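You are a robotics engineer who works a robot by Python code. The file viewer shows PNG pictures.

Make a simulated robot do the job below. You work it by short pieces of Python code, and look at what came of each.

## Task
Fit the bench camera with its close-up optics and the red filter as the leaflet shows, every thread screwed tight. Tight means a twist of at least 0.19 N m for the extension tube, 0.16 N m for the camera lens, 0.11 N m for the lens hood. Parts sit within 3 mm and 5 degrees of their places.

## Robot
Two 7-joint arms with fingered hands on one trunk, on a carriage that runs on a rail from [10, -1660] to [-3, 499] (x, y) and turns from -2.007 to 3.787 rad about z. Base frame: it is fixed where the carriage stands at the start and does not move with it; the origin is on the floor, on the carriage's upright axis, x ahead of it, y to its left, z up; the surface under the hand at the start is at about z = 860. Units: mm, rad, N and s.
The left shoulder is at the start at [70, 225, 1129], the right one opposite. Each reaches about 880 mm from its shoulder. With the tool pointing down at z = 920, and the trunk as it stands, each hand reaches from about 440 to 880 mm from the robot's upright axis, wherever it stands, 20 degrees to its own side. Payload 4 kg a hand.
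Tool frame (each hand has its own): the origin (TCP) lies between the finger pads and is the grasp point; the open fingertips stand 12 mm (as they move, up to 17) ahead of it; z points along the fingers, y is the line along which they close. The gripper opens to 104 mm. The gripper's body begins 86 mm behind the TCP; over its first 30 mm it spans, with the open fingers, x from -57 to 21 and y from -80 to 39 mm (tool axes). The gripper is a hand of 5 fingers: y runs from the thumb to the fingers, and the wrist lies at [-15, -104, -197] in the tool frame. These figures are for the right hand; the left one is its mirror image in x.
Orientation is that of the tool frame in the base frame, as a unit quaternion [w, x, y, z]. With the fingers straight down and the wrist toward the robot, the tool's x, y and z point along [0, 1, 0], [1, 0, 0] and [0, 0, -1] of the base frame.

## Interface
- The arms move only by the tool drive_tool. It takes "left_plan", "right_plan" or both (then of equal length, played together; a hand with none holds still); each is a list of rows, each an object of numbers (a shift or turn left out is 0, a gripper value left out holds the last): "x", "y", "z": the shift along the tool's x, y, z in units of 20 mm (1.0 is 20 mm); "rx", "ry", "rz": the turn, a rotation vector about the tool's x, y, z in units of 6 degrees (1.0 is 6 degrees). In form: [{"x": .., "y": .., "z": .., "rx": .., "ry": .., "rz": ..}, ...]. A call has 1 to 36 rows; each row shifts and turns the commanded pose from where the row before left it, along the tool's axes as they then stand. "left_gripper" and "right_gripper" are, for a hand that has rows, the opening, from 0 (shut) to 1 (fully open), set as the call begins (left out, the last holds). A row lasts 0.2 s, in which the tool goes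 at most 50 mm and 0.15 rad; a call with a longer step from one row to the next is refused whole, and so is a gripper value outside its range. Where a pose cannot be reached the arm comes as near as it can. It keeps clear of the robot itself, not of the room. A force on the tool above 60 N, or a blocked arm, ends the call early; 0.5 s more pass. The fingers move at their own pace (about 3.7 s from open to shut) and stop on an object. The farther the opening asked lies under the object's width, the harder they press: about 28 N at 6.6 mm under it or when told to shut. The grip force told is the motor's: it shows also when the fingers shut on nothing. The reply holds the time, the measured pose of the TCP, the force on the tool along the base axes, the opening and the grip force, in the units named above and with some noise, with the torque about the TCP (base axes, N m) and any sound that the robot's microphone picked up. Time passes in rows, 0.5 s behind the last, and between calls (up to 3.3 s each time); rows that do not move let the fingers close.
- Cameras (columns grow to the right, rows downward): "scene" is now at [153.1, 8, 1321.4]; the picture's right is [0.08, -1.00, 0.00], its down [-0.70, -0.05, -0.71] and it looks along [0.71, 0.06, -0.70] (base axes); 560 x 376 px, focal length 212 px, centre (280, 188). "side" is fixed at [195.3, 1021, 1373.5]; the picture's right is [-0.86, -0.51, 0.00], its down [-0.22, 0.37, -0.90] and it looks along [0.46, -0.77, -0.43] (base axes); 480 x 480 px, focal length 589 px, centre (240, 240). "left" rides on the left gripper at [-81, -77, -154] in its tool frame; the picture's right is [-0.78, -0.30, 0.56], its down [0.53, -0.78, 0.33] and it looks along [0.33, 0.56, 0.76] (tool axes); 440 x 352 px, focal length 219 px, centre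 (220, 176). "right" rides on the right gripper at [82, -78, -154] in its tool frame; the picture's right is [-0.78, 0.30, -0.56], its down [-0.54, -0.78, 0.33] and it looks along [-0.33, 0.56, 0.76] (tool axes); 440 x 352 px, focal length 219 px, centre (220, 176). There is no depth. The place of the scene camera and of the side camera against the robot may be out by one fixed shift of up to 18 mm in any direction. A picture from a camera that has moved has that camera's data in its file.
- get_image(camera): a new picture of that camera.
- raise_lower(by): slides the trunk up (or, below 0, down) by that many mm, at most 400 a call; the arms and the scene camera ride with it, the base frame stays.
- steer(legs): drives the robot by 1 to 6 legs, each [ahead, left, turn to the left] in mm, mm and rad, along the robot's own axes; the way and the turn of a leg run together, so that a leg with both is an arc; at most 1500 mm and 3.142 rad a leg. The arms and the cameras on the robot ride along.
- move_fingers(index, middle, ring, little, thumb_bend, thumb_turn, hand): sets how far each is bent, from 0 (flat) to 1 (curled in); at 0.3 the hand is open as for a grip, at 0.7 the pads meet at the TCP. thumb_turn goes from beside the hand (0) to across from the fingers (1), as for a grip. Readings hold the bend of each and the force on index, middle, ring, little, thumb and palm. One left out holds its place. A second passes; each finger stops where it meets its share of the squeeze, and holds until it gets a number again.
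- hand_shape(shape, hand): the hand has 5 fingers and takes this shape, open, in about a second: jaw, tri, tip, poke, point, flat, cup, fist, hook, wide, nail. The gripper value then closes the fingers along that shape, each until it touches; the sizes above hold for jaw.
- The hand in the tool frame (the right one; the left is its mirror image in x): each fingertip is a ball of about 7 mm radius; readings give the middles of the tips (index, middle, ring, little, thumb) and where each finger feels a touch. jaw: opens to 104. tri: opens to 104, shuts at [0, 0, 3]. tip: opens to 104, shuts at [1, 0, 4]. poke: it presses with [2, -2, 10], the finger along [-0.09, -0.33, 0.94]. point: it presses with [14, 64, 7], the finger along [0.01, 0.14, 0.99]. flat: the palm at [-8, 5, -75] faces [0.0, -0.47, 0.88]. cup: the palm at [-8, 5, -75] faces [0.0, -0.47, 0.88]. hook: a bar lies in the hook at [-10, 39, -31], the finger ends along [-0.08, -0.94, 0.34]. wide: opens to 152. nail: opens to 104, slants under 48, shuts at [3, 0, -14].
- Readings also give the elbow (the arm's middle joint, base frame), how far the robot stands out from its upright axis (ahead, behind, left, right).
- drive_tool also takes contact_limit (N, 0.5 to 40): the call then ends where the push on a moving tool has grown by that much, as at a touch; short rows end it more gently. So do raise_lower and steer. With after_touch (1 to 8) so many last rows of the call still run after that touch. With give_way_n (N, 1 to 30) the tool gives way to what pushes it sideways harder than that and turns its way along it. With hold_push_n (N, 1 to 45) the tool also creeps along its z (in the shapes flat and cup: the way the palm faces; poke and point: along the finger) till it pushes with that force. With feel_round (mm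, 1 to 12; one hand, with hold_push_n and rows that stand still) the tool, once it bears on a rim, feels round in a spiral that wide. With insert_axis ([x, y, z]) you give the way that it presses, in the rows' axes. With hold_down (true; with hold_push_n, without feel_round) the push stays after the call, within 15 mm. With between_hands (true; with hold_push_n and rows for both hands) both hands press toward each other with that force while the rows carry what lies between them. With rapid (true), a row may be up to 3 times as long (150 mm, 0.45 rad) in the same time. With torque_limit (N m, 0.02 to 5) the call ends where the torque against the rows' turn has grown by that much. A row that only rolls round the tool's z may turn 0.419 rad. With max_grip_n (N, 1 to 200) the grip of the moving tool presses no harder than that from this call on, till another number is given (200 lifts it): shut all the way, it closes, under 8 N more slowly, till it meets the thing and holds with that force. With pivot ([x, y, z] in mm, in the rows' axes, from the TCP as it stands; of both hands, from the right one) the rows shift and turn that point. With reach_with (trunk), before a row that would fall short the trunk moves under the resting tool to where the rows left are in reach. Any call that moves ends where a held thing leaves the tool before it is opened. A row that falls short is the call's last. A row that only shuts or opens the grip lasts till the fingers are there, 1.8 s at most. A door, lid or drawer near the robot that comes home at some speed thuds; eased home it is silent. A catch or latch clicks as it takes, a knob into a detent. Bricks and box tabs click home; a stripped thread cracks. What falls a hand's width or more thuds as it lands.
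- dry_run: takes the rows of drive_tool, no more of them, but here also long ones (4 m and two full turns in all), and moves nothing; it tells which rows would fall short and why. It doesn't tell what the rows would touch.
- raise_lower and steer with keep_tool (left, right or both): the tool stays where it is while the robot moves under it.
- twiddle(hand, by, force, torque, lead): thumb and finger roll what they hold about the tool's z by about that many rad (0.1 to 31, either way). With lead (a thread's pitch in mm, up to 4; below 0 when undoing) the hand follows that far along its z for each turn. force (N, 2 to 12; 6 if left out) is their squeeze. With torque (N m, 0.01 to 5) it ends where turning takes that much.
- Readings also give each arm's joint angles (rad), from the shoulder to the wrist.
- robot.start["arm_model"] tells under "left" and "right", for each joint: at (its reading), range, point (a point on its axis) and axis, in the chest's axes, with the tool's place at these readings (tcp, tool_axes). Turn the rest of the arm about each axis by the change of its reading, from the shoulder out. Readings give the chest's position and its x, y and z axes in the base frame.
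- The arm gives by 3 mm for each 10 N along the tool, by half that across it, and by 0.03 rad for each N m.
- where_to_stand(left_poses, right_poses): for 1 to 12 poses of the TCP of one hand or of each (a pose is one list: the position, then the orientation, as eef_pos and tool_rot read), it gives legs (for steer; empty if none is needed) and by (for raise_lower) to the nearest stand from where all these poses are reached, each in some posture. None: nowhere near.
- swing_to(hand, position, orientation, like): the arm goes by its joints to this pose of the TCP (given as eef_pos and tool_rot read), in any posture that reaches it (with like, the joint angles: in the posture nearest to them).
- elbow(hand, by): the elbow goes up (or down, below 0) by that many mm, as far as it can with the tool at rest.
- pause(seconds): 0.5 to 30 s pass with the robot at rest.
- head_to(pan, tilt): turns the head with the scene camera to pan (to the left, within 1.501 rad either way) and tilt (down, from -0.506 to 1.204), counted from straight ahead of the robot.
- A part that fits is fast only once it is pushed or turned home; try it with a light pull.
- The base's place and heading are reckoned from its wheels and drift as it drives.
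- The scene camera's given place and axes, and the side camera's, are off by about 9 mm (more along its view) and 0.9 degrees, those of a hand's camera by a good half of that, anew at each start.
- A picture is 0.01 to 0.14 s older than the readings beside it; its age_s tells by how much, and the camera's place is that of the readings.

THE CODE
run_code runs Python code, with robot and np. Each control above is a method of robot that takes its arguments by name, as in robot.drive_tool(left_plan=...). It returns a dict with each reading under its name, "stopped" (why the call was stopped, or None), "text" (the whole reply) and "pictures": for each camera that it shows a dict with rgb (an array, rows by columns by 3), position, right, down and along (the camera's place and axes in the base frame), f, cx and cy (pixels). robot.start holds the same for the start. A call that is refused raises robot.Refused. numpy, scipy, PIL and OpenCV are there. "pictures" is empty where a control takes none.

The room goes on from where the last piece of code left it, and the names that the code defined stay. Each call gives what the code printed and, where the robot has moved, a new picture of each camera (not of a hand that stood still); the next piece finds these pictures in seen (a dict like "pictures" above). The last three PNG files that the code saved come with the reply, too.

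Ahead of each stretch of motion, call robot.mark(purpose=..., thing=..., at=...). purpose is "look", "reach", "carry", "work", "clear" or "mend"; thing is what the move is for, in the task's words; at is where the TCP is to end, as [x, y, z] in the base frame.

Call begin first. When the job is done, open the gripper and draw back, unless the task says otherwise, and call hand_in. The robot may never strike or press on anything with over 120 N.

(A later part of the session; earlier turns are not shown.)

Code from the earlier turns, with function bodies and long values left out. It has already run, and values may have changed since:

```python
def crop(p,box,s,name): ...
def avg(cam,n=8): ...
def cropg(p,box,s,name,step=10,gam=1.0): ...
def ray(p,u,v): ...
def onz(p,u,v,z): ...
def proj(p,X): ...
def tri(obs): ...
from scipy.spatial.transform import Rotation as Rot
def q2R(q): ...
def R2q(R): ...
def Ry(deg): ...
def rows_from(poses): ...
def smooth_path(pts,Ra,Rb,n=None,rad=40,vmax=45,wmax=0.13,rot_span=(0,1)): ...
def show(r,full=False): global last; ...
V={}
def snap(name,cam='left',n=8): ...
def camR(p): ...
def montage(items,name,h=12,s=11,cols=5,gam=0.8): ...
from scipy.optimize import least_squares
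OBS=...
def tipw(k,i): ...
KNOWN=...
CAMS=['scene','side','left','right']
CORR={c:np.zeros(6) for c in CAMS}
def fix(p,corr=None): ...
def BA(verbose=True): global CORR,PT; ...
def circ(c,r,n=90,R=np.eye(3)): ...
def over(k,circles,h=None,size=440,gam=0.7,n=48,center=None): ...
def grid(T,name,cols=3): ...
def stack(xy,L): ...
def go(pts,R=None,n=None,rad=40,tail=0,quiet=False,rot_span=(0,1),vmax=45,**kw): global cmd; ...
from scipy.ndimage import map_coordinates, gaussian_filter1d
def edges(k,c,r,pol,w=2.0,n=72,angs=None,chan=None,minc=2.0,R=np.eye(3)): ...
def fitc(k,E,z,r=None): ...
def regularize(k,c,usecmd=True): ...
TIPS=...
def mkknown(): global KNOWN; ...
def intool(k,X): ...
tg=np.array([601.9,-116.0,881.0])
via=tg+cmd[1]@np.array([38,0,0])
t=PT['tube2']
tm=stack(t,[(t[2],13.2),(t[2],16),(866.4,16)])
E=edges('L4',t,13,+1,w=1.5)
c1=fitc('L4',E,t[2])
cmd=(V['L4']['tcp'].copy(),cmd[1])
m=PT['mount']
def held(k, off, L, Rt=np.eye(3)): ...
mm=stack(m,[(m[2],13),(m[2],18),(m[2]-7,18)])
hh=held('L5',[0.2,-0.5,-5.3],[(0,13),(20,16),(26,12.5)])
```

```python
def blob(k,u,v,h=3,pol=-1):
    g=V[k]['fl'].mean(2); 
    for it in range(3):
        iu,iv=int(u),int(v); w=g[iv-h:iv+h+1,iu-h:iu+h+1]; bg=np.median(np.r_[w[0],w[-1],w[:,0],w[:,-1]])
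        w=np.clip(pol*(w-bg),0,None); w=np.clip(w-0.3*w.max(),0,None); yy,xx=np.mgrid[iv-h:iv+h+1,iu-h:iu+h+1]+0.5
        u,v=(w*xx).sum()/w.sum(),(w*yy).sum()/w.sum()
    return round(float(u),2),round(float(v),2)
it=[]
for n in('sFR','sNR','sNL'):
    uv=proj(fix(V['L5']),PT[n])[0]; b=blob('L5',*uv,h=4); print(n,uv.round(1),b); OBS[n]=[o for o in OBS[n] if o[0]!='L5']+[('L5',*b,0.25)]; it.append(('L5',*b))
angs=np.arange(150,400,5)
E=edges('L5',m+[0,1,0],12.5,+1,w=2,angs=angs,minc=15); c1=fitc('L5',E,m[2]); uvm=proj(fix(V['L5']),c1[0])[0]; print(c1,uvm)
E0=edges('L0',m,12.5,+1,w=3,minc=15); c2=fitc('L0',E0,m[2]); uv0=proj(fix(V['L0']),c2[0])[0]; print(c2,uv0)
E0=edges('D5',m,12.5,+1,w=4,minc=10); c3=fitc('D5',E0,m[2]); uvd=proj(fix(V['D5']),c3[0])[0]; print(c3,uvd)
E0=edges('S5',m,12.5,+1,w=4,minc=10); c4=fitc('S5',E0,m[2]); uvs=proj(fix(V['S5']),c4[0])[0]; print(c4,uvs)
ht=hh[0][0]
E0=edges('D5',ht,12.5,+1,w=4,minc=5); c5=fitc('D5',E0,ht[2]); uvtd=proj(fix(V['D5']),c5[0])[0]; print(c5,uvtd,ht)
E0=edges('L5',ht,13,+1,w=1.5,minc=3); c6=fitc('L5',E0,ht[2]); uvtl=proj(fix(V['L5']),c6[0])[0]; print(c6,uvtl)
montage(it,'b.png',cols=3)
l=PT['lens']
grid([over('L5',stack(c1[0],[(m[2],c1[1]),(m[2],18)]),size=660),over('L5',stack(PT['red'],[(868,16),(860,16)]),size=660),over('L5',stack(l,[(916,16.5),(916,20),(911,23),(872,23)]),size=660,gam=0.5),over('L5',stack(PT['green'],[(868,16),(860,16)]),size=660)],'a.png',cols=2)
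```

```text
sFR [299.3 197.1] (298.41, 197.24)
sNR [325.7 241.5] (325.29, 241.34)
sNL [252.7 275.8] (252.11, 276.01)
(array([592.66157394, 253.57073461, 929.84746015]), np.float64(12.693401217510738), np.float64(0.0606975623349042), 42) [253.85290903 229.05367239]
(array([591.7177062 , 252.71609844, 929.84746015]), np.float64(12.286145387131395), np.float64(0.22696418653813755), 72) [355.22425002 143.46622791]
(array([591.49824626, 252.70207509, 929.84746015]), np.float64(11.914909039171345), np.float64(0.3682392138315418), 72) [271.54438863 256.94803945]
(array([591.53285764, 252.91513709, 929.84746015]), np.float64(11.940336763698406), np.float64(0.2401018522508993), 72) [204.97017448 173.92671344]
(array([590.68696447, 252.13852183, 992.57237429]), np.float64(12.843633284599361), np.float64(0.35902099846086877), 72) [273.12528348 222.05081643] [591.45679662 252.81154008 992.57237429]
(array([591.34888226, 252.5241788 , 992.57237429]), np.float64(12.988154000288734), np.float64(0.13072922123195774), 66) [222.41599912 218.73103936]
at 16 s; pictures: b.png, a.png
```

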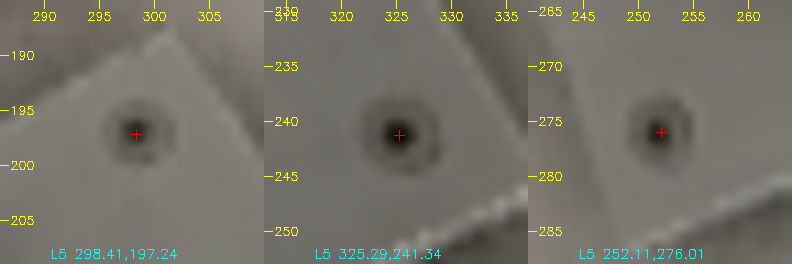

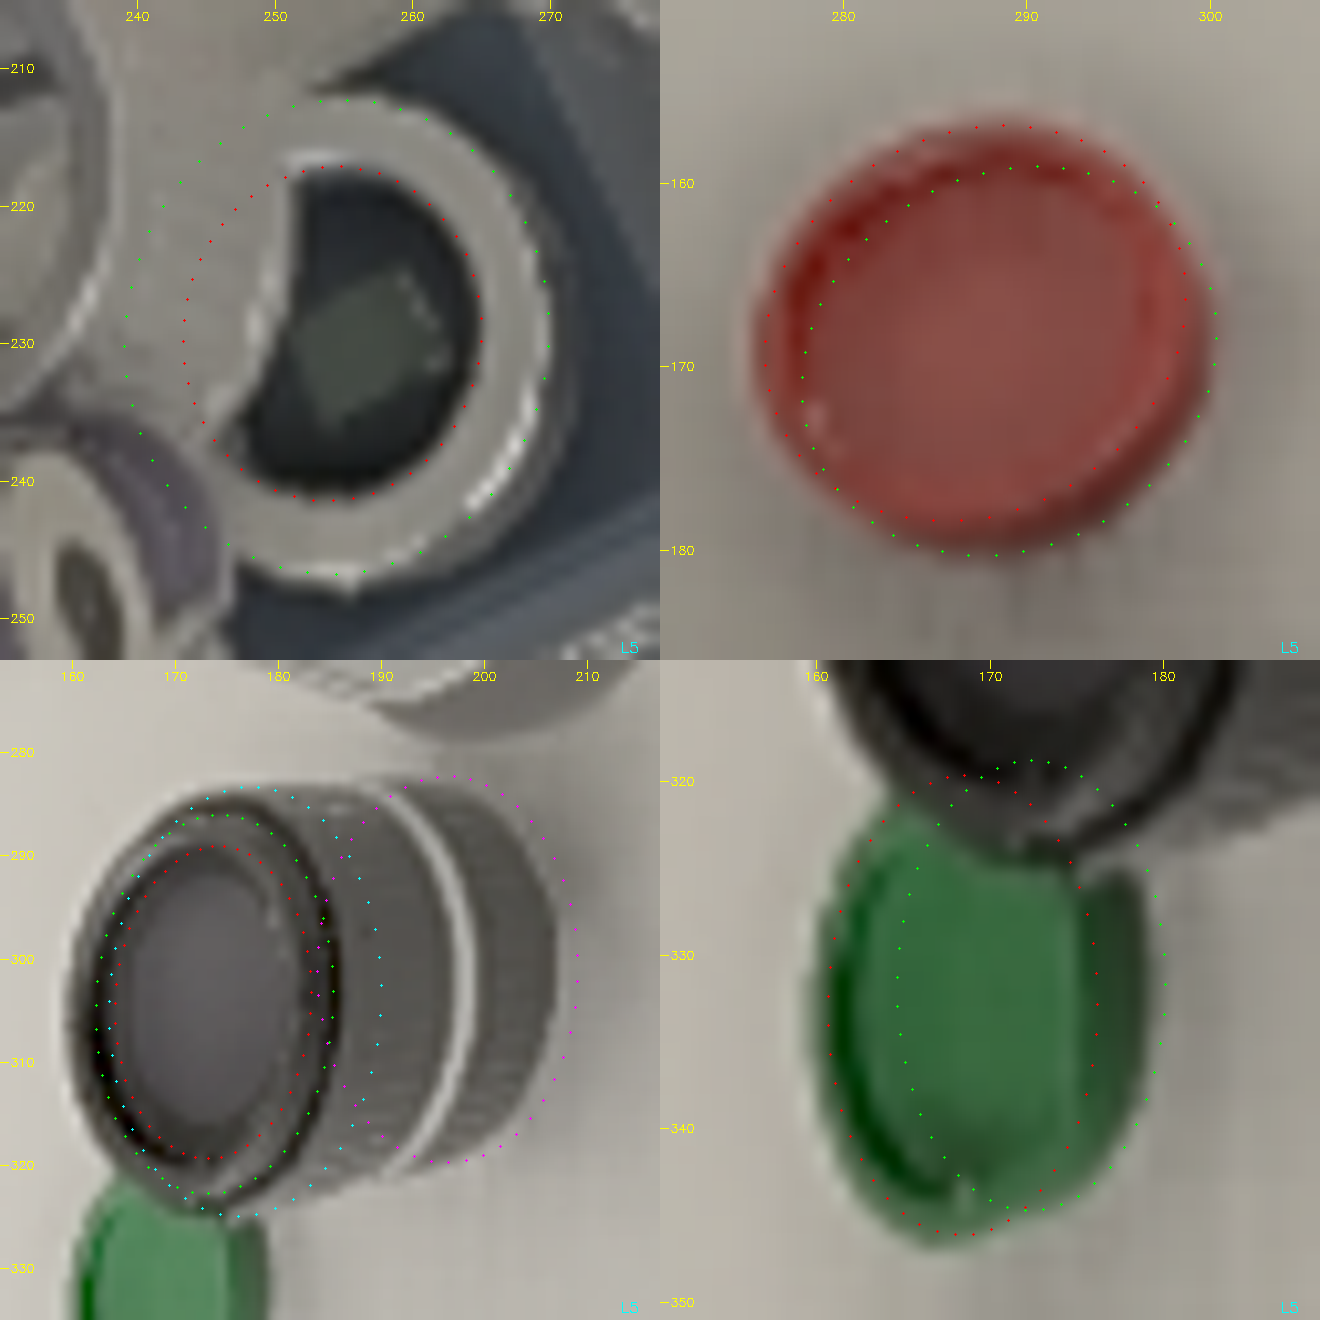

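```python
def setobs(n,k,uv,s=0.35): OBS[n]=[o for o in OBS.get(n,[]) if o[0]!=k]+[(k,float(uv[0]),float(uv[1]),s)]
setobs('mount','L5',uvm,0.2);setobs('mount','L0',uv0,0.15);setobs('mount','D0',uvd,0.2);setobs('mount','S0',uvs,0.2)
setobs('red','L5',(287.6,168.5),0.3);setobs('green','L5',(169.4,332.0),0.5)
setobs('held5','L5',uvtl,0.2);setobs('held5','D5',uvtd,0.25)
E=edges('L3',PT['tube2'],13,+1,w=1.5); setobs('tube2','L3',proj(fix(V['L3']),fitc('L3',E,886.4)[0])[0],0.25)
b=blob('L3',*proj(fix(V['L3']),PT['bush'])[0],h=5); print(b,proj(fix(V['L3']),PT['bush'])); setobs('bush','L3',b,0.4)
SAMEZ=[('sFL','sFR'),('sFR','sNR'),('sNR','sNL'),('tube','tube2'),('red','green')]
SAMEXY=[]
PV={}
def fix(p,corr=None,pv=None):
    c=(corr or CORR)[p['cam']]; Rm=camR(p); U,_,Wt=np.linalg.svd(Rm); Rm=U@Wt; pos=np.array(p['position'],float)
    q=dict(p); d=(PV if pv is None else pv).get(p.get('name'))
    if d is not None:
        dR=Rot.from_rotvec(np.radians(d[3:])).as_matrix(); pos=p['tcp']+d[:3]+dR@(pos-p['tcp']); Rm=dR@Rm; q['tcp']=p['tcp']+d[:3]; q['R']=dR@p['R']
    R2=Rm@Rot.from_rotvec(np.radians(c[3:])).as_matrix()
    q['position']=pos+Rm@c[:3]; q['right'],q['down'],q['along']=R2.T; return q
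def intool(k,X): q=fix(V[k]); return q['R'].T@(np.array(X)-q['tcp'])
def BA(verbose=True,showp=None):
    global CORR,PT,PV
    for k in V: V[k]['name']=k
    names=list(OBS); X0=[tri([(fix(V[o[0]]),o[1],o[2]) for o in OBS[n]])[0] for n in names]
    used=sorted({o[0] for n in names for o in OBS[n]}|{t[0] for t in TIPS}|{t[1] for t in TIPS}); lv=[k for k in used if k[0]=='L']; nl=len(lv)
    def unpack(x): return {c:x[6*i:6*i+6] for i,c in enumerate(CAMS)},dict(zip(lv,x[24:24+6*nl].reshape(-1,6))),dict(zip(names,x[24+6*nl:].reshape(-1,3)))
    def res(x,lab=None):
        C,pv,Pn=unpack(x); F={k:fix(V[k],C,pv) for k in used}; out=[]
        for n in names:
            for o in OBS[n]:
                e=proj(F[o[0]],Pn[n])[0]-o[1:3]; out+=list(e/(o[3] if len(o)>3 else 0.35))
                if lab is not None and np.abs(e).max()>0.45: lab.append((n,o[0],e.round(1)))
        for a,b,i,u,v,s in TIPS:
            e=proj(F[a],F[b]['tcp']+F[b]['R']@V[b]['tips'][i])[0]-[u,v]; out+=list(e/(s if a!=b else np.hypot(s,0.7)))
        for k,X,u,v,s in KNOWN[-2:]: out+=list((proj(F[k],X)[0]-[u,v])/s)
        for c in CAMS:
            sp,sr=(10,0.6) if c in('scene','side') else (3.5,0.35)
            out+=list(C[c][:3]/sp)+list(C[c][3:]/sr)
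        for k in lv: out+=list(pv[k][:3]/0.35)+list(pv[k][3:]/0.06)
        for a,b in SAMEZ: out.append((Pn[a][2]-Pn[b][2])/0.15)
        for a,b in SAMEXY: out+=list((Pn[a][:2]-Pn[b][:2])/0.15)
        return np.array(out)
    s=least_squares(res,np.r_[np.ravel([CORR[c] for c in CAMS]),np.zeros(6*nl),np.ravel(X0)],loss='soft_l1',f_scale=2)
    CORR,PV,PT=unpack(s.x); sd=np.sqrt(np.diag(np.linalg.inv(s.jac.T@s.jac))); SC,_,SP=unpack(sd)
    if verbose:
        lab=[];res(s.x,lab); print(s.cost,[(a,b,c.tolist()) for a,b,c in lab])
        print('left',CORR['left'].round(2),SC['left'].round(2)); print({k:v.round(2).tolist() for k,v in PV.items()})
        for n in (showp or names): print(n,PT[n].round(1),SP[n].round(1))
BA()
print('mount in tool',intool('L5',PT['mount']),'held top',intool('L5',PT['held5']))
```

```text
(327.74, 58.0) [[327.22045594  58.79258869]]
29.136173969473592 [('gLL', 'L1', [-0.1, 0.5]), ('gLL', 'L2', [0.1, -1.3]), ('lLR', 'S0', [0.0, 0.6])]
left [-4.6  -2.04 -1.77  0.17 -0.35  0.04] [0.55 0.64 0.74 0.14 0.12 0.11]
{'L0': [0.16, 0.1, 0.1, 0.02, -0.0, 0.01], 'L1': [-0.1, 0.06, 0.1, -0.0, 0.0, -0.0], 'L2': [-0.08, -0.12, 0.08, -0.02, -0.01, -0.01], 'L3': [0.13, 0.14, -0.12, 0.01, 0.0, 0.01], 'L5': [-0.17, -0.16, -0.13, -0.01, -0.01, 0.0]}
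mount [592.  252.9 930.6] [0.6 0.5 0.7]
tube [655.4 -66.7 886.6] [0.6 0.6 0.7]
hood [550.4  59.3 893.4] [0.7 0.8 0.9]
lens [563.5 396.9 916.8] [0.8 0.8 1. ]
red [668.1 196.8 864.5] [0.8 0.7 1. ]
green [540.8 462.7 864.5] [0.9 1.  1. ]
sFL [622.4 302.9 869.2] [0.9 0.9 0.9]
sFR [622.3 203.5 869.2] [0.7 0.6 0.9]
sNR [562.5 203.  869.2] [0.6 0.6 0.9]
sNL [561.9 302.5 869.2] [0.7 0.7 0.9]
bush [ 626.  -272.6  885.1] [0.7 0.8 0.9]
gLL [ 694.2 -242.4  861.1] [0.8 0.8 1.1]
lLR [671.4 300.4 864.6] [1.  0.9 1.2]
gTL [ 845.4 -241.3 1124. ] [4.  1.3 2.1]
tube2 [ 601.7 -115.8  886.6] [0.6 0.5 0.7]
held5 [590.9 252.  992.9] [0.5 0.5 0.7]
mount in tool [ 0.5297851   0.2681959  56.55694891] held top [-0.43237332 -0.89932819 -5.79517253]
at 16 s; pictures: none, as the robot has not moved
```

```python
q=fix(V['L5']); cmd=(q['tcp'].copy(),q['R'].copy())
tg=cmd[0]+cmd[1]@np.array([0.85,1.05,33.5])
r=go([tg],R=Ry(0),n=5)
p=snap('L6'); regularize('L6',cmd); snap('D6','side'); snap('S6','scene')
m=PT['mount'];mm=stack(m,[(m[2],12.7),(m[2],18)])
hh=held('L6',[-0.4,-0.9,-5.8],[(0,13),(20,16.3),(26,12.5)])
grid([over('L6',mm+hh,size=660),over('D6',mm+hh,size=660),over('S6',mm+hh,size=660)],'a.png',cols=2)
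for n in('sFR','sNR','sNL'):
    uv=proj(fix(V['L6']),PT[n])[0]; b=blob('L6',*uv,h=4); print(n,uv.round(1),b); setobs(n,'L6',b,0.25)
print(intool('L6',m))
```

```text
clock: 17.2
left_eef_pos: [591.9, 254.2, 953.8]
left_tool_rot: [0.0, 0.708, 0.706, -0.001]
left_contact_force: [0.6, 0.1, -0.8]
left_torque: [0.0, -0.02, -0.03]
left_opening: 25.3
left_grasp_force: 8.3
left_bend: [0.6, 1.0, 1.0, 1.0, 0.59, 1.0]
left_finger forces: [8.3, 0.0, 0.0, 0.0, 8.3, 0.1]
left_fingertips: [[0.8, 19.3, 4.4], [8.9, -3.4, -58.8], [24.5, -4.9, -64.9], [37.3, -5.3, -69.9], [-0.3, -23.6, 3.4]]
left_touch: [[-0.5, 15.1, 4.3], -, -, -, [-0.7, -18.1, 3.2]]
left_joint angles: [1.208, 0.946, -1.035, 1.885, 0.958, -1.419, 0.829]
left joints allow a turn about the tool's z of: [3.316, -2.443]
chest position: [0.5, -0.2, 1127.8]
stopped None cmd [592.8 253.2 953.6] err [-0.9  1.   0.2]
L6 T [591.86 254.31 953.29] cam/read/cmd [[-1.0, 1.2, -0.9], [0.0, -0.1, 0.5], [1.0, -1.1, 0.4]] [[-0.13, 0.11, -0.33], [-0.08, 0.08, -0.16]]
sFR [291.5 188.7] (291.54, 189.26)
sNR [320.4 236.8] (320.23, 237.52)
sNL [240.2 275.6] (240.39, 276.33)
[-1.40993474  0.18652177 22.703641  ]
at 17 s; pictures: scene, left, side, a.png
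```

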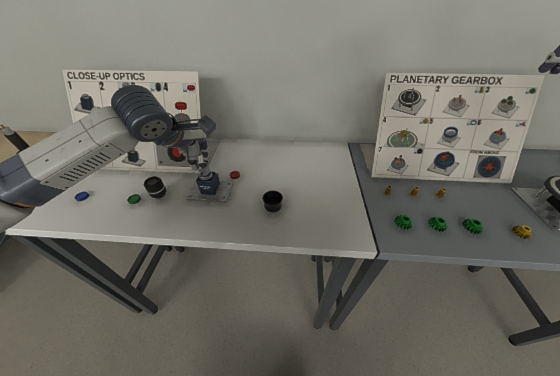

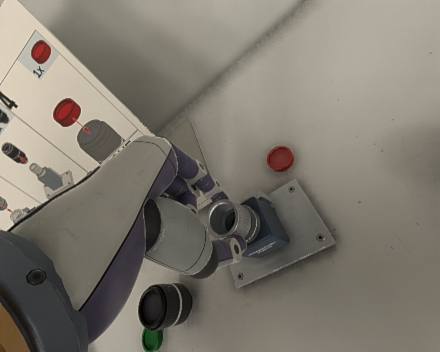

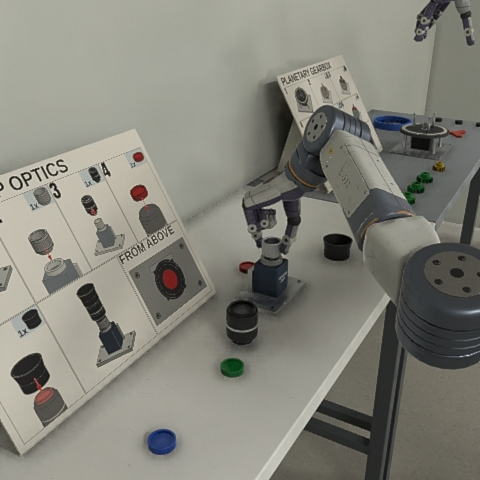

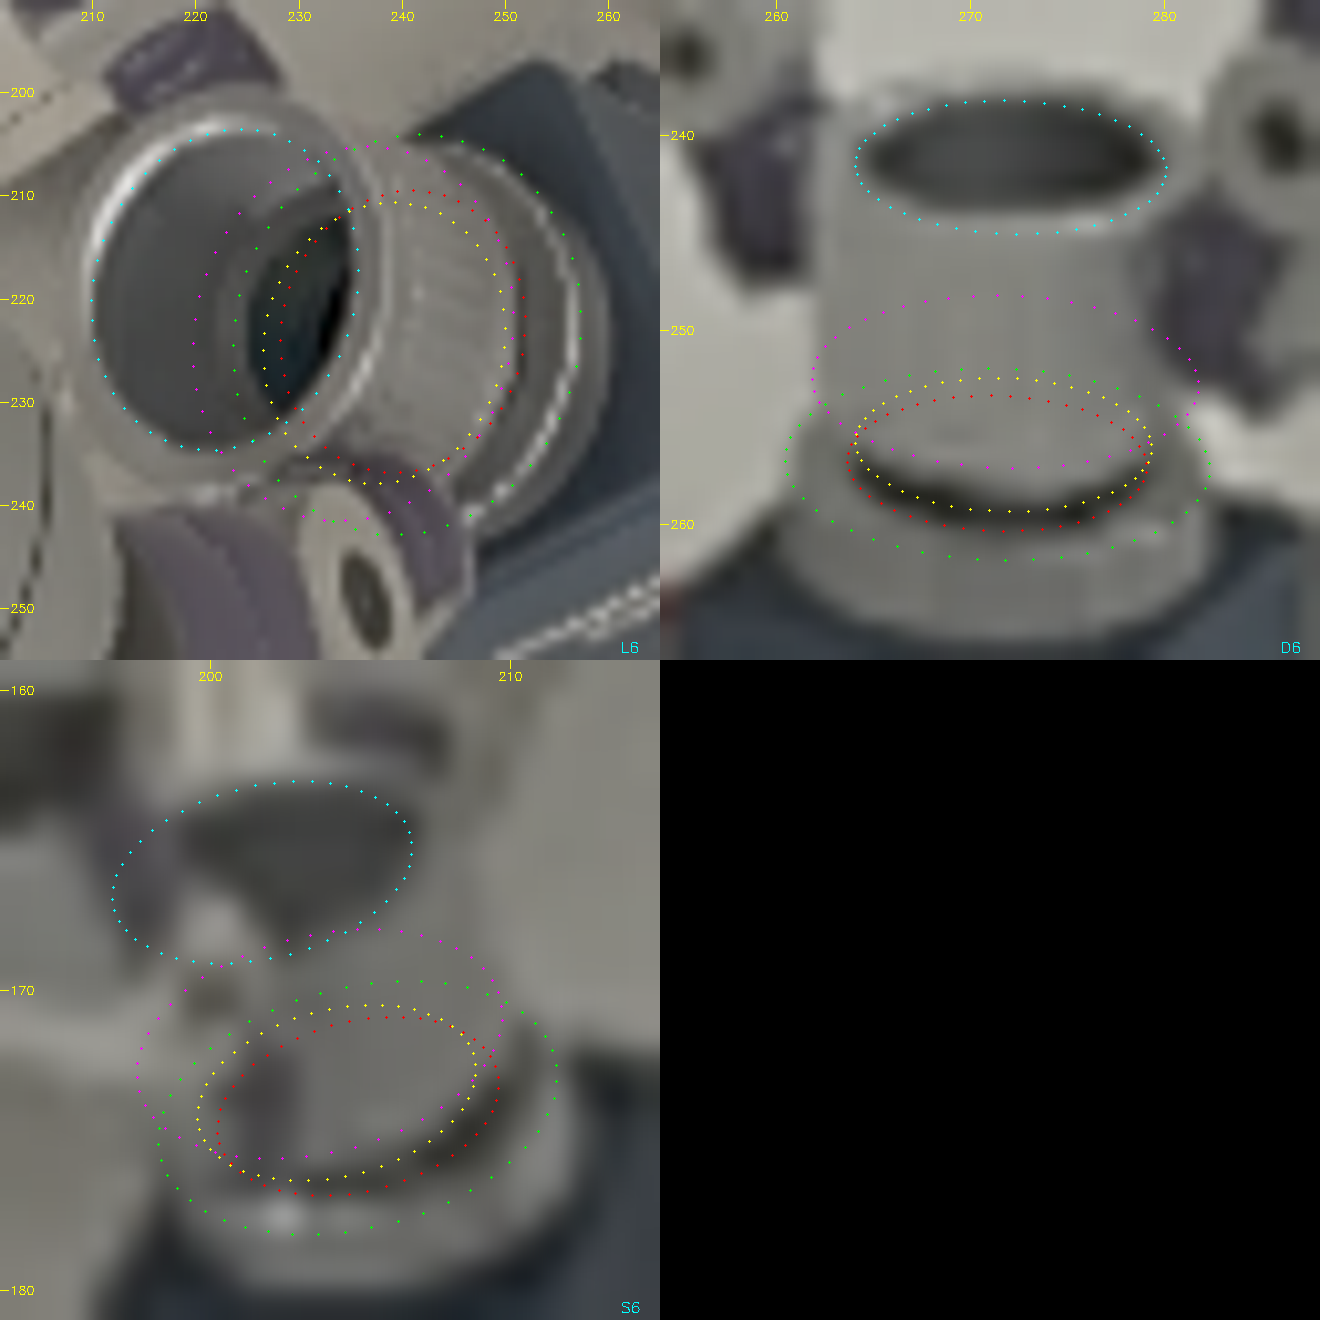

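```python
def locate(k,names=('sFR','sNR','sNL'),h=4,verbose=True):
    V[k]['name']=k; PV.pop(k,None); ob=[]
    for n in names:
        uv=proj(fix(V[k]),PT[n])[0]; ob.append((n,np.array(blob(k,*uv,h=h))))
    def res(d):
        q=fix(V[k],None,{k:d}); return np.r_[np.ravel([(proj(q,PT[n])[0]-b)/0.15 for n,b in ob]),d[:3]/0.7,d[3:]/0.06]
    s=least_squares(res,np.zeros(6),loss='soft_l1',f_scale=2); PV[k]=s.x
    if verbose: print('locate',k,s.x.round(2),(s.fun[:2*len(ob)]*.15).round(2),'tcp',fix(V[k])['tcp'].round(2),'mount in tool',intool(k,PT['mount']).round(2))
    return fix(V[k])
q=locate('L6')
d=intool('L6',m)-np.array([-0.45,-0.9,20.2]); print(d)
cmd=(q['tcp'].copy(),q['R'].copy())
if np.abs(d[:2]).max()<1.6:
    rows=[dict(x=d[0]/20,y=d[1]/20,z=0.3/20)]+[dict(z=0.8/20)]*11
    r=robot.drive_tool(left_plan=rows,contact_limit=3.0); show(r); print(r['stopped'])
    p=snap('L7'); regularize('L7',cmd,False); snap('D7','side'); q=locate('L7')
    hh=held('L7',[-0.4,-0.9,-5.8],[(0,13),(20,16.3)])
    grid([over('L7',mm+hh,size=660),over('D7',mm+hh,size=660)],'a.png',cols=2)
```

```text
locate L6 [ 0.51 -0.4   0.38  0.01 -0.   -0.02] [-0.08  0.06  0.19  0.01 -0.12 -0.11] tcp [592.37 253.9  953.66] mount in tool [-1.01 -0.33 23.08]
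[-0.56062411  0.57260383  2.8820079 ]
clock: 19.6
left_eef_pos: [592.4, 252.7, 949.4]
left_tool_rot: [0.001, 0.705, 0.71, -0.001]
left_contact_force: [1.0, -0.6, 0.9]
left_torque: [0.01, 0.02, -0.02]
left_opening: 25.3
left_grasp_force: 7.3
left_bend: [0.6, 1.0, 1.0, 1.0, 0.59, 1.0]
left_finger forces: [8.6, 0.0, 0.0, 0.0, 8.3, 0.0]
left_fingertips: [[0.8, 19.3, 4.4], [8.9, -3.4, -58.8], [24.5, -4.9, -64.9], [37.3, -5.3, -69.9], [-0.3, -23.6, 3.4]]
left_touch: [[0.0, 15.1, 4.0], -, -, -, [-1.0, -18.2, 2.4]]
left_joint angles: [1.199, 0.942, -1.038, 1.885, 0.946, -1.417, 0.84]
left joints allow a turn about the tool's z of: [3.316, -2.443]
chest position: [0.3, -0.2, 1127.7]
stopped in row 10 (left hand): the force on the tool changed by as much as was asked; the commanded pose now lies on the row's line, as far along as the tool got
stopped in row 10 (left hand): the force on the tool changed by as much as was asked; the commanded pose now lies on the row's line, as far along as the tool got
L7 T [592.6 253.6 949.7] cam/read/cmd [[0.2, 0.9, 0.3], [-0.2, -0.9, -0.3]] [[-0.04, -0.04, 0.44], [-0.1, -0.06, 0.59]]
locate L7 [ 0.22 -0.24 -0.43  0.01 -0.   -0.04] [-0.07  0.19  0.2   0.03 -0.11 -0.27] tcp [592.82 253.36 949.27] mount in tool [-0.45 -0.8  18.69]
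at 20 s; pictures: scene, left, side, a.png
```

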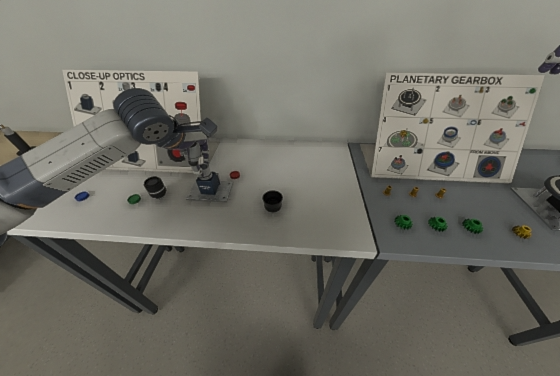

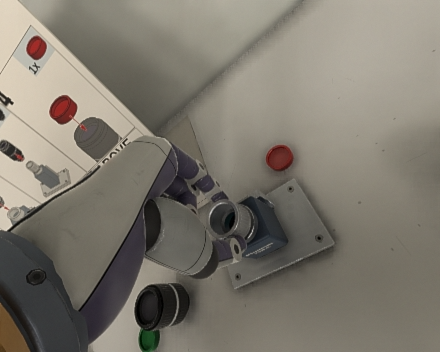

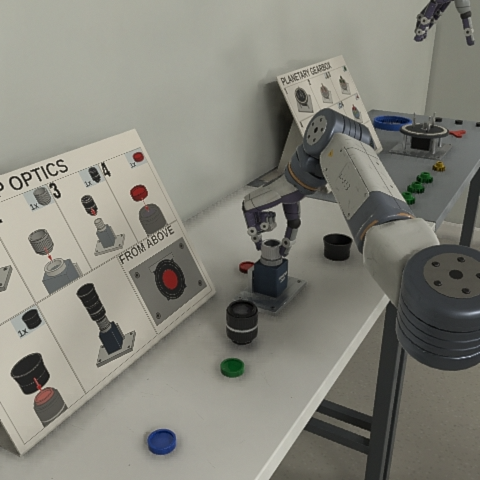

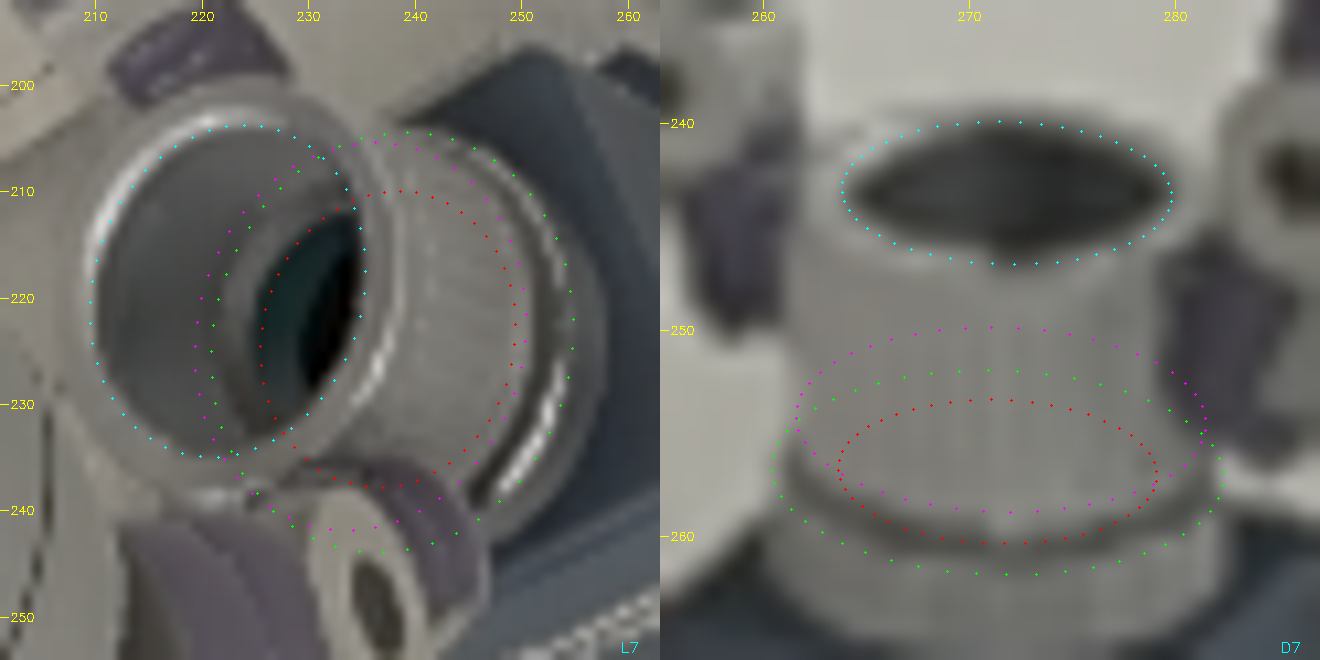

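```python
robot.mark(purpose='work',thing='extension tube',at=[592.5,253.2,946.0])
r=robot.drive_tool(left_plan=[dict(rz=a/6) for a in (0,4,8,10,10,10,10,10,10,8,6,4)],hold_push_n=3,torque_limit=0.15,pivot=[-0.45,-0.85,0]); show(r); print(r['stopped'])
def yaw_of(R): return float(np.degrees(np.arctan2(R[1,1],R[0,1])))
print('yaw',yaw_of(q2R(r['left_tool_rot'])))
p=snap('L8'); regularize('L8',cmd,False); snap('D8','side'); snap('S8','scene')
hh=held('L8',[-0.4,-0.9,-5.8],[(0,13),(20,16.3)])
grid([over('L8',mm+hh,size=660),over('D8',mm+hh,size=660)],'a.png',cols=2)
```

```text
clock: 22.4
left_eef_pos: [591.8, 251.0, 947.3]
left_tool_rot: [0.001, 1.0, 0.002, 0.0]
left_contact_force: [0.8, 1.5, 1.7]
left_torque: [-0.03, -0.01, -0.02]
left_opening: 25.4
left_grasp_force: 8.1
left_bend: [0.6, 1.0, 1.0, 1.0, 0.59, 1.0]
left_finger forces: [7.9, 0.1, 0.0, 0.1, 9.1, 0.1]
left_fingertips: [[0.8, 19.3, 4.4], [8.9, -3.4, -58.8], [24.5, -4.9, -64.9], [37.3, -5.3, -69.9], [-1.1, -22.4, 3.1]]
left_touch: [[0.0, 14.7, 3.8], -, -, -, [-2.3, -17.9, 2.8]]
left_joint angles: [1.234, 0.775, -0.927, 1.281, 1.808, -1.599, -1.091]
left joints allow a turn about the tool's z of: [1.745, -4.014]
chest position: [0.4, -0.3, 1127.8]
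None
yaw -89.77081695834292
L8 T [591.87 251.54 948.27] cam/read/cmd [[0.1, 0.5, 1.0], [-0.1, -0.5, -1.0]] [[-0.05, -0.05, -89.86], [-0.09, -0.18, -89.59]]
at 22 s; pictures: scene, left, side, a.png
```

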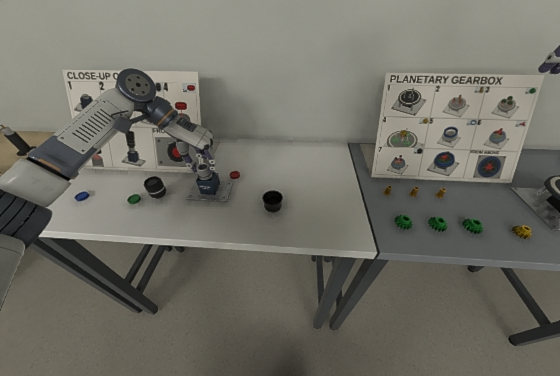

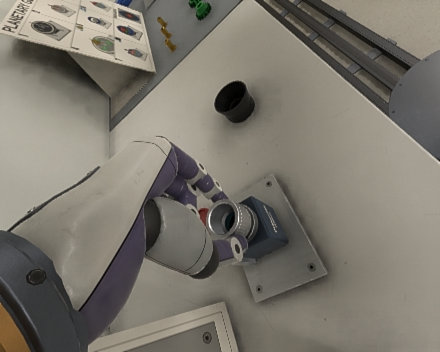

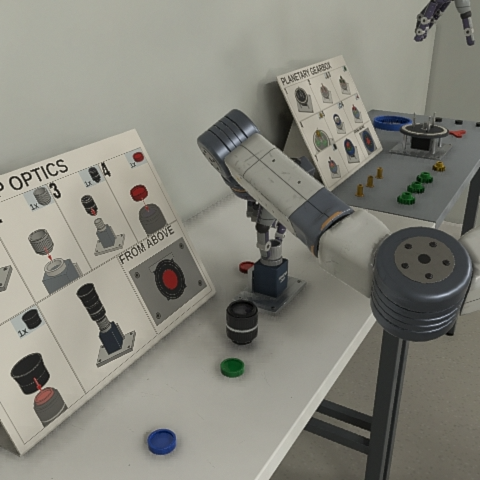

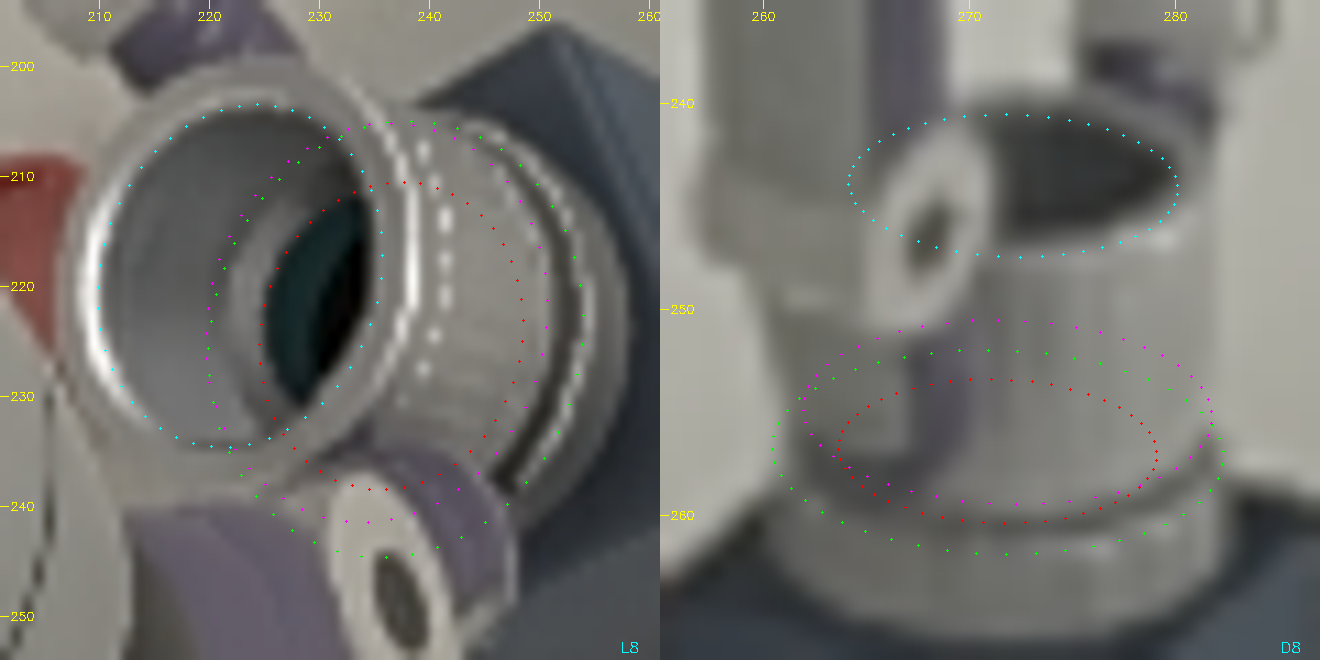

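```python
for n in('sNR','sNL','sFL'):
    uv=proj(fix(V['L8']),PT[n])[0]; b=blob('L8',*uv,h=4); print(n,uv.round(1),b); setobs(n,'L8',b,0.2)
for n in('sFR','sNR','sNL'):
    uv=proj(fix(V['L7']),PT[n])[0]; b=blob('L7',*uv,h=4); setobs(n,'L7',b,0.2)
def rim_uv(k,c,r=13,w=1.5,pol=1,minc=3,angs=None):
    for it in range(2):
        E=edges(k,c,r,pol,w=w,minc=minc,angs=angs); f=fitc(k,E,c[2]); c=f[0]
    return proj(fix(V[k]),c)[0],f
for k in('L7','L8'):
    uv,f=rim_uv(k,[m[0],m[1],954.8]); print(k,uv,f)
    setobs('top'+k,k,uv,0.15); SAMEXY.append(('top'+k,'mount'))
uv,f=rim_uv('D7',[m[0],m[1],954.8],w=4,minc=5); print(uv,f); setobs('topL7','D7',uv,0.25)
setobs('topL8','D8',uv+[0,0.2],2.0)
BA(showp=['mount','topL7','topL8','sFL','sFR','sNR','sNL','lens','red','hood','tube2'])
m=PT['mount']
for k in('L7','L8'): print(k,fix(V[k])['tcp'],intool(k,PT['top'+k]))
h=PT['hood']
grid([over('L8',stack(h,[(h[2],27.3),(876,24.5),(860.5,24.5)]),size=660,gam=0.5)],'a.png',cols=1)
```

```text
sNR [267.7 184.6] (268.76, 183.96)
sNL [311.  267.5] (311.5, 267.19)
sFL [258.3 290.3] (258.99, 289.31)
L7 [222.18356224 218.6391128 ] (array([592.21008109, 253.24751121, 954.8       ]), np.float64(12.845610175210576), np.float64(0.13401972641465587), 72)
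L8 [222.13929783 218.52682035] (array([591.22776346, 252.53342086, 954.8       ]), np.float64(12.724622774949255), np.float64(0.16984503485192182), 72)
[272.07733347 243.00324395] (array([592.5557082 , 250.61762619, 954.8       ]), np.float64(12.930309436718543), np.float64(0.5613835299156271), 72)
37.461117626417035 [('gLL', 'L1', [-0.1, 0.5]), ('gLL', 'L2', [0.1, -1.3]), ('lLR', 'S0', [0.0, 0.7])]
left [-4.52 -2.06 -2.17  0.12 -0.38  0.07] [0.5  0.51 0.66 0.11 0.1  0.1 ]
{'L0': [0.11, 0.05, 0.1, 0.01, -0.0, 0.0], 'L1': [-0.14, 0.05, 0.1, -0.0, 0.01, -0.0], 'L2': [-0.11, -0.11, 0.08, -0.02, -0.01, -0.01], 'L3': [0.12, 0.16, -0.15, 0.01, 0.0, 0.01], 'L5': [-0.4, -0.01, -0.15, -0.0, 0.0, -0.0], 'L6': [0.24, -0.11, 0.15, -0.0, -0.01, -0.01], 'L7': [-0.09, -0.07, -0.14, 0.01, 0.01, -0.03], 'L8': [0.16, 0.08, 0.01, -0.01, -0.0, 0.05]}
mount [591.3 253.  930.9] [0.3 0.3 0.7]
topL7 [591.3 253.  956. ] [0.3 0.3 0.6]
topL8 [591.3 253.  955.2] [0.3 0.3 0.7]
sFL [621.5 302.8 869.4] [0.4 0.4 0.7]
sFR [621.7 203.6 869.4] [0.4 0.3 0.7]
sNR [561.8 203.3 869.4] [0.3 0.3 0.7]
sNL [561.2 302.9 869.4] [0.3 0.4 0.7]
lens [562.9 397.1 917. ] [0.6 0.6 0.9]
red [667.4 197.1 864.9] [0.6 0.5 0.9]
hood [550.   59.4 893.6] [0.6 0.7 0.9]
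tube2 [ 601.3 -115.7  886.8] [0.5 0.4 0.7]
L7 [592.51040794 253.52226256 949.55513673] [-0.50750043 -1.25871523 -6.46871736]
L8 [592.02823909 251.61765452 948.28132129] [-0.73465688 -1.3975205  -6.93482298]
at 22 s; pictures: a.png
```

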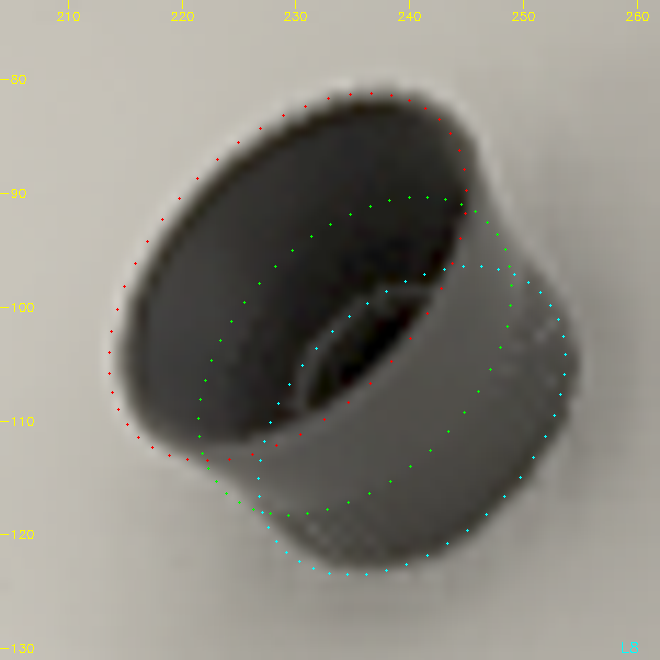

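```python
r=robot.twiddle(hand='left',by=6.28,force=8,torque=0.12,lead=2.0); show(r); print(r['stopped'])
print('yaw',yaw_of(q2R(r['left_tool_rot'])))
def axis_z(k,uv):
    o,d=ray(fix(V[k]),*uv); mxy=PT['mount'][:2]; s=((mxy-o[:2])@d[:2])/(d[:2]@d[:2]); X=o+s*d
    return round(float(X[2]),2),(X[:2]-mxy).round(2)
p=snap('L9'); regularize('L9',cmd,False); snap('D9','side'); q=locate('L9',('sNR','sNL','sFL'))
uv,f=rim_uv('L9',[m[0],m[1],954]); print(f,axis_z('L9',uv)); zt=axis_z('L9',uv)[0]
mm=stack(m,[(m[2],18),(zt,13),(zt-21,16.3)])
grid([over('L9',mm,size=660,h=36),over('D9',mm,size=660)],'a.png',cols=2)
```

```text
clock: 44.9
left_eef_pos: [592.3, 250.6, 946.1]
left_tool_rot: [-0.001, 1.0, 0.003, -0.002]
left_contact_force: [-0.4, 0.1, 0.8]
left_torque: [-0.01, -0.01, -0.02]
left_opening: 33.1
left_grasp_force: 0.1
left_bend: [0.56, 0.95, 0.97, 0.98, 0.56, 1.0]
left_finger forces: [0.0, 0.0, 0.0, 0.0, 0.0, 0.1]
left_fingertips: [[-0.2, 23.9, 4.3], [8.4, -2.6, -51.5], [24.7, -5.5, -58.2], [37.1, -6.6, -64.8], [-1.0, -27.6, 3.1]]
left_joint angles: [1.23, 0.773, -0.927, 1.281, 1.803, -1.597, -1.089]
chest position: [0.4, -0.2, 1127.8]
fingers rolled: 6.248
strokes: 11
None
yaw -89.65645656179056
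L9 T [591.97 250.44 945.91] cam/read/cmd [[-0.3, -0.2, -0.2], [0.3, 0.2, 0.2]] [[0.01, 0.18, -89.75], [-0.08, 0.18, -89.48]]
locate L9 [ 0.37  0.88 -0.07  0.01 -0.02 -0.03] [-0.04  0.15  0.37  0.12 -0.34 -0.27] tcp [592.35 251.33 945.85] mount in tool [-0.99 -1.67 14.98]
(array([591.49707793, 252.64496921, 954.        ]), np.float64(12.797660273106043), np.float64(0.10111524934382388), 72) (954.56, array([-0.11, -0.11]))
at 45 s; pictures: scene, left, side, a.png
```

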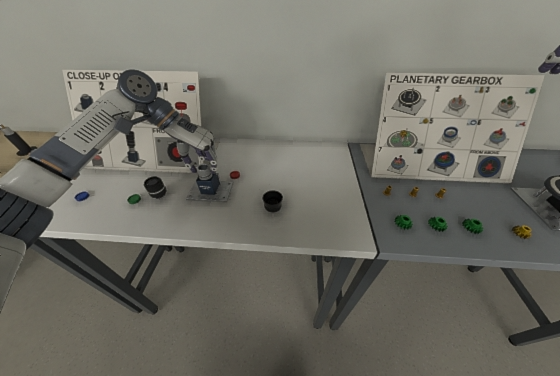

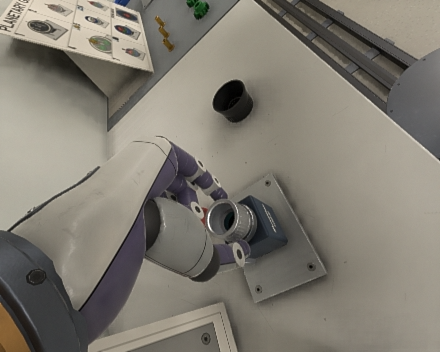

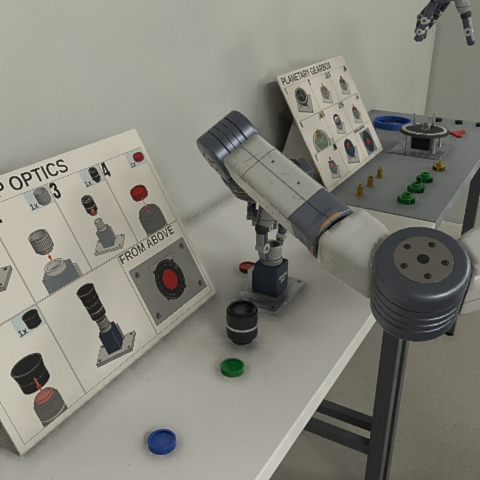

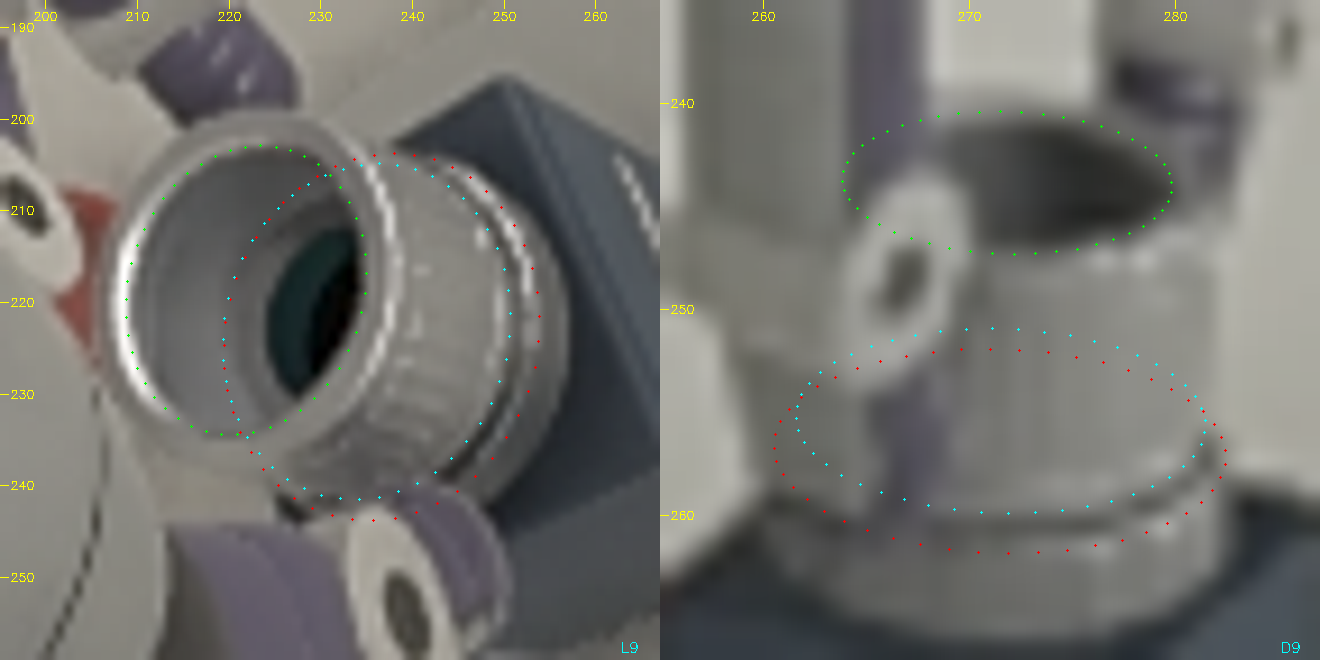

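```python
for k,names in (('L7',('sFR','sNR','sNL')),('L8',('sNR','sNL','sFL')),('L9',('sNR','sNL','sFL'))):
    locate(k,names); uv,f=rim_uv(k,[m[0],m[1],955]); print(k,axis_z(k,uv))
def shift(ka,kb,box):
    a=V[ka]['fl'].mean(2);b=V[kb]['fl'].mean(2); yy,xx=np.mgrid[box[1]:box[3],box[0]:box[2]]
    A_=a[yy,xx].ravel()
    f=lambda x: x[2]*map_coordinates(b,[yy.ravel()+x[1],xx.ravel()+x[0]],order=3)+x[3]-A_
    s=least_squares(f,[0.01,0.01,1,0],diff_step=None,x_scale=[1,1,.1,10],loss='soft_l1',f_scale=4); return s.x[:2].round(2)
for a,b in(('D6','D7'),('D7','D8'),('D8','D9'),('D7','D9')): print(a,b,shift(a,b,(272,242,281,250)))
box=(200,195,270,255)
grid([cropg(V[k],box,6.3,None,gam=.7) for k in('L7','L8','L9')],'a.png')
box=(256,235,290,270)
grid([cropg(V[k],box,13,None,gam=.7) for k in('D7','D8','D9')],'b.png')
```

```text
locate L7 [-0.07 -0.04 -0.34  0.01  0.   -0.05] [-0.03  0.1   0.12  0.1  -0.09 -0.24] tcp [592.53 253.56 949.35] mount in tool [-0.48 -1.22 18.48]
L7 (955.82, array([-0.05,  0.04]))
locate L8 [ 0.19  0.08 -0.01 -0.01 -0.    0.08] [-0.33  0.19  0.27 -0.17 -0.03  0.04] tcp [592.06 251.62 948.25] mount in tool [-0.74 -1.44 17.38]
L8 (955.21, array([-0., -0.]))
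locate L9 [ 0.37  0.88 -0.07  0.01 -0.02 -0.03] [-0.04  0.15  0.37  0.12 -0.34 -0.27] tcp [592.35 251.33 945.85] mount in tool [-0.99 -1.67 14.98]
L9 (954.55, array([-0.1 , -0.11]))
D6 D7 [0.06 2.3 ]
D7 D8 [1.41 0.07]
D8 D9 [-0.47  0.79]
D7 D9 [0.83 0.9 ]
at 45 s; pictures: a.png, b.png
```

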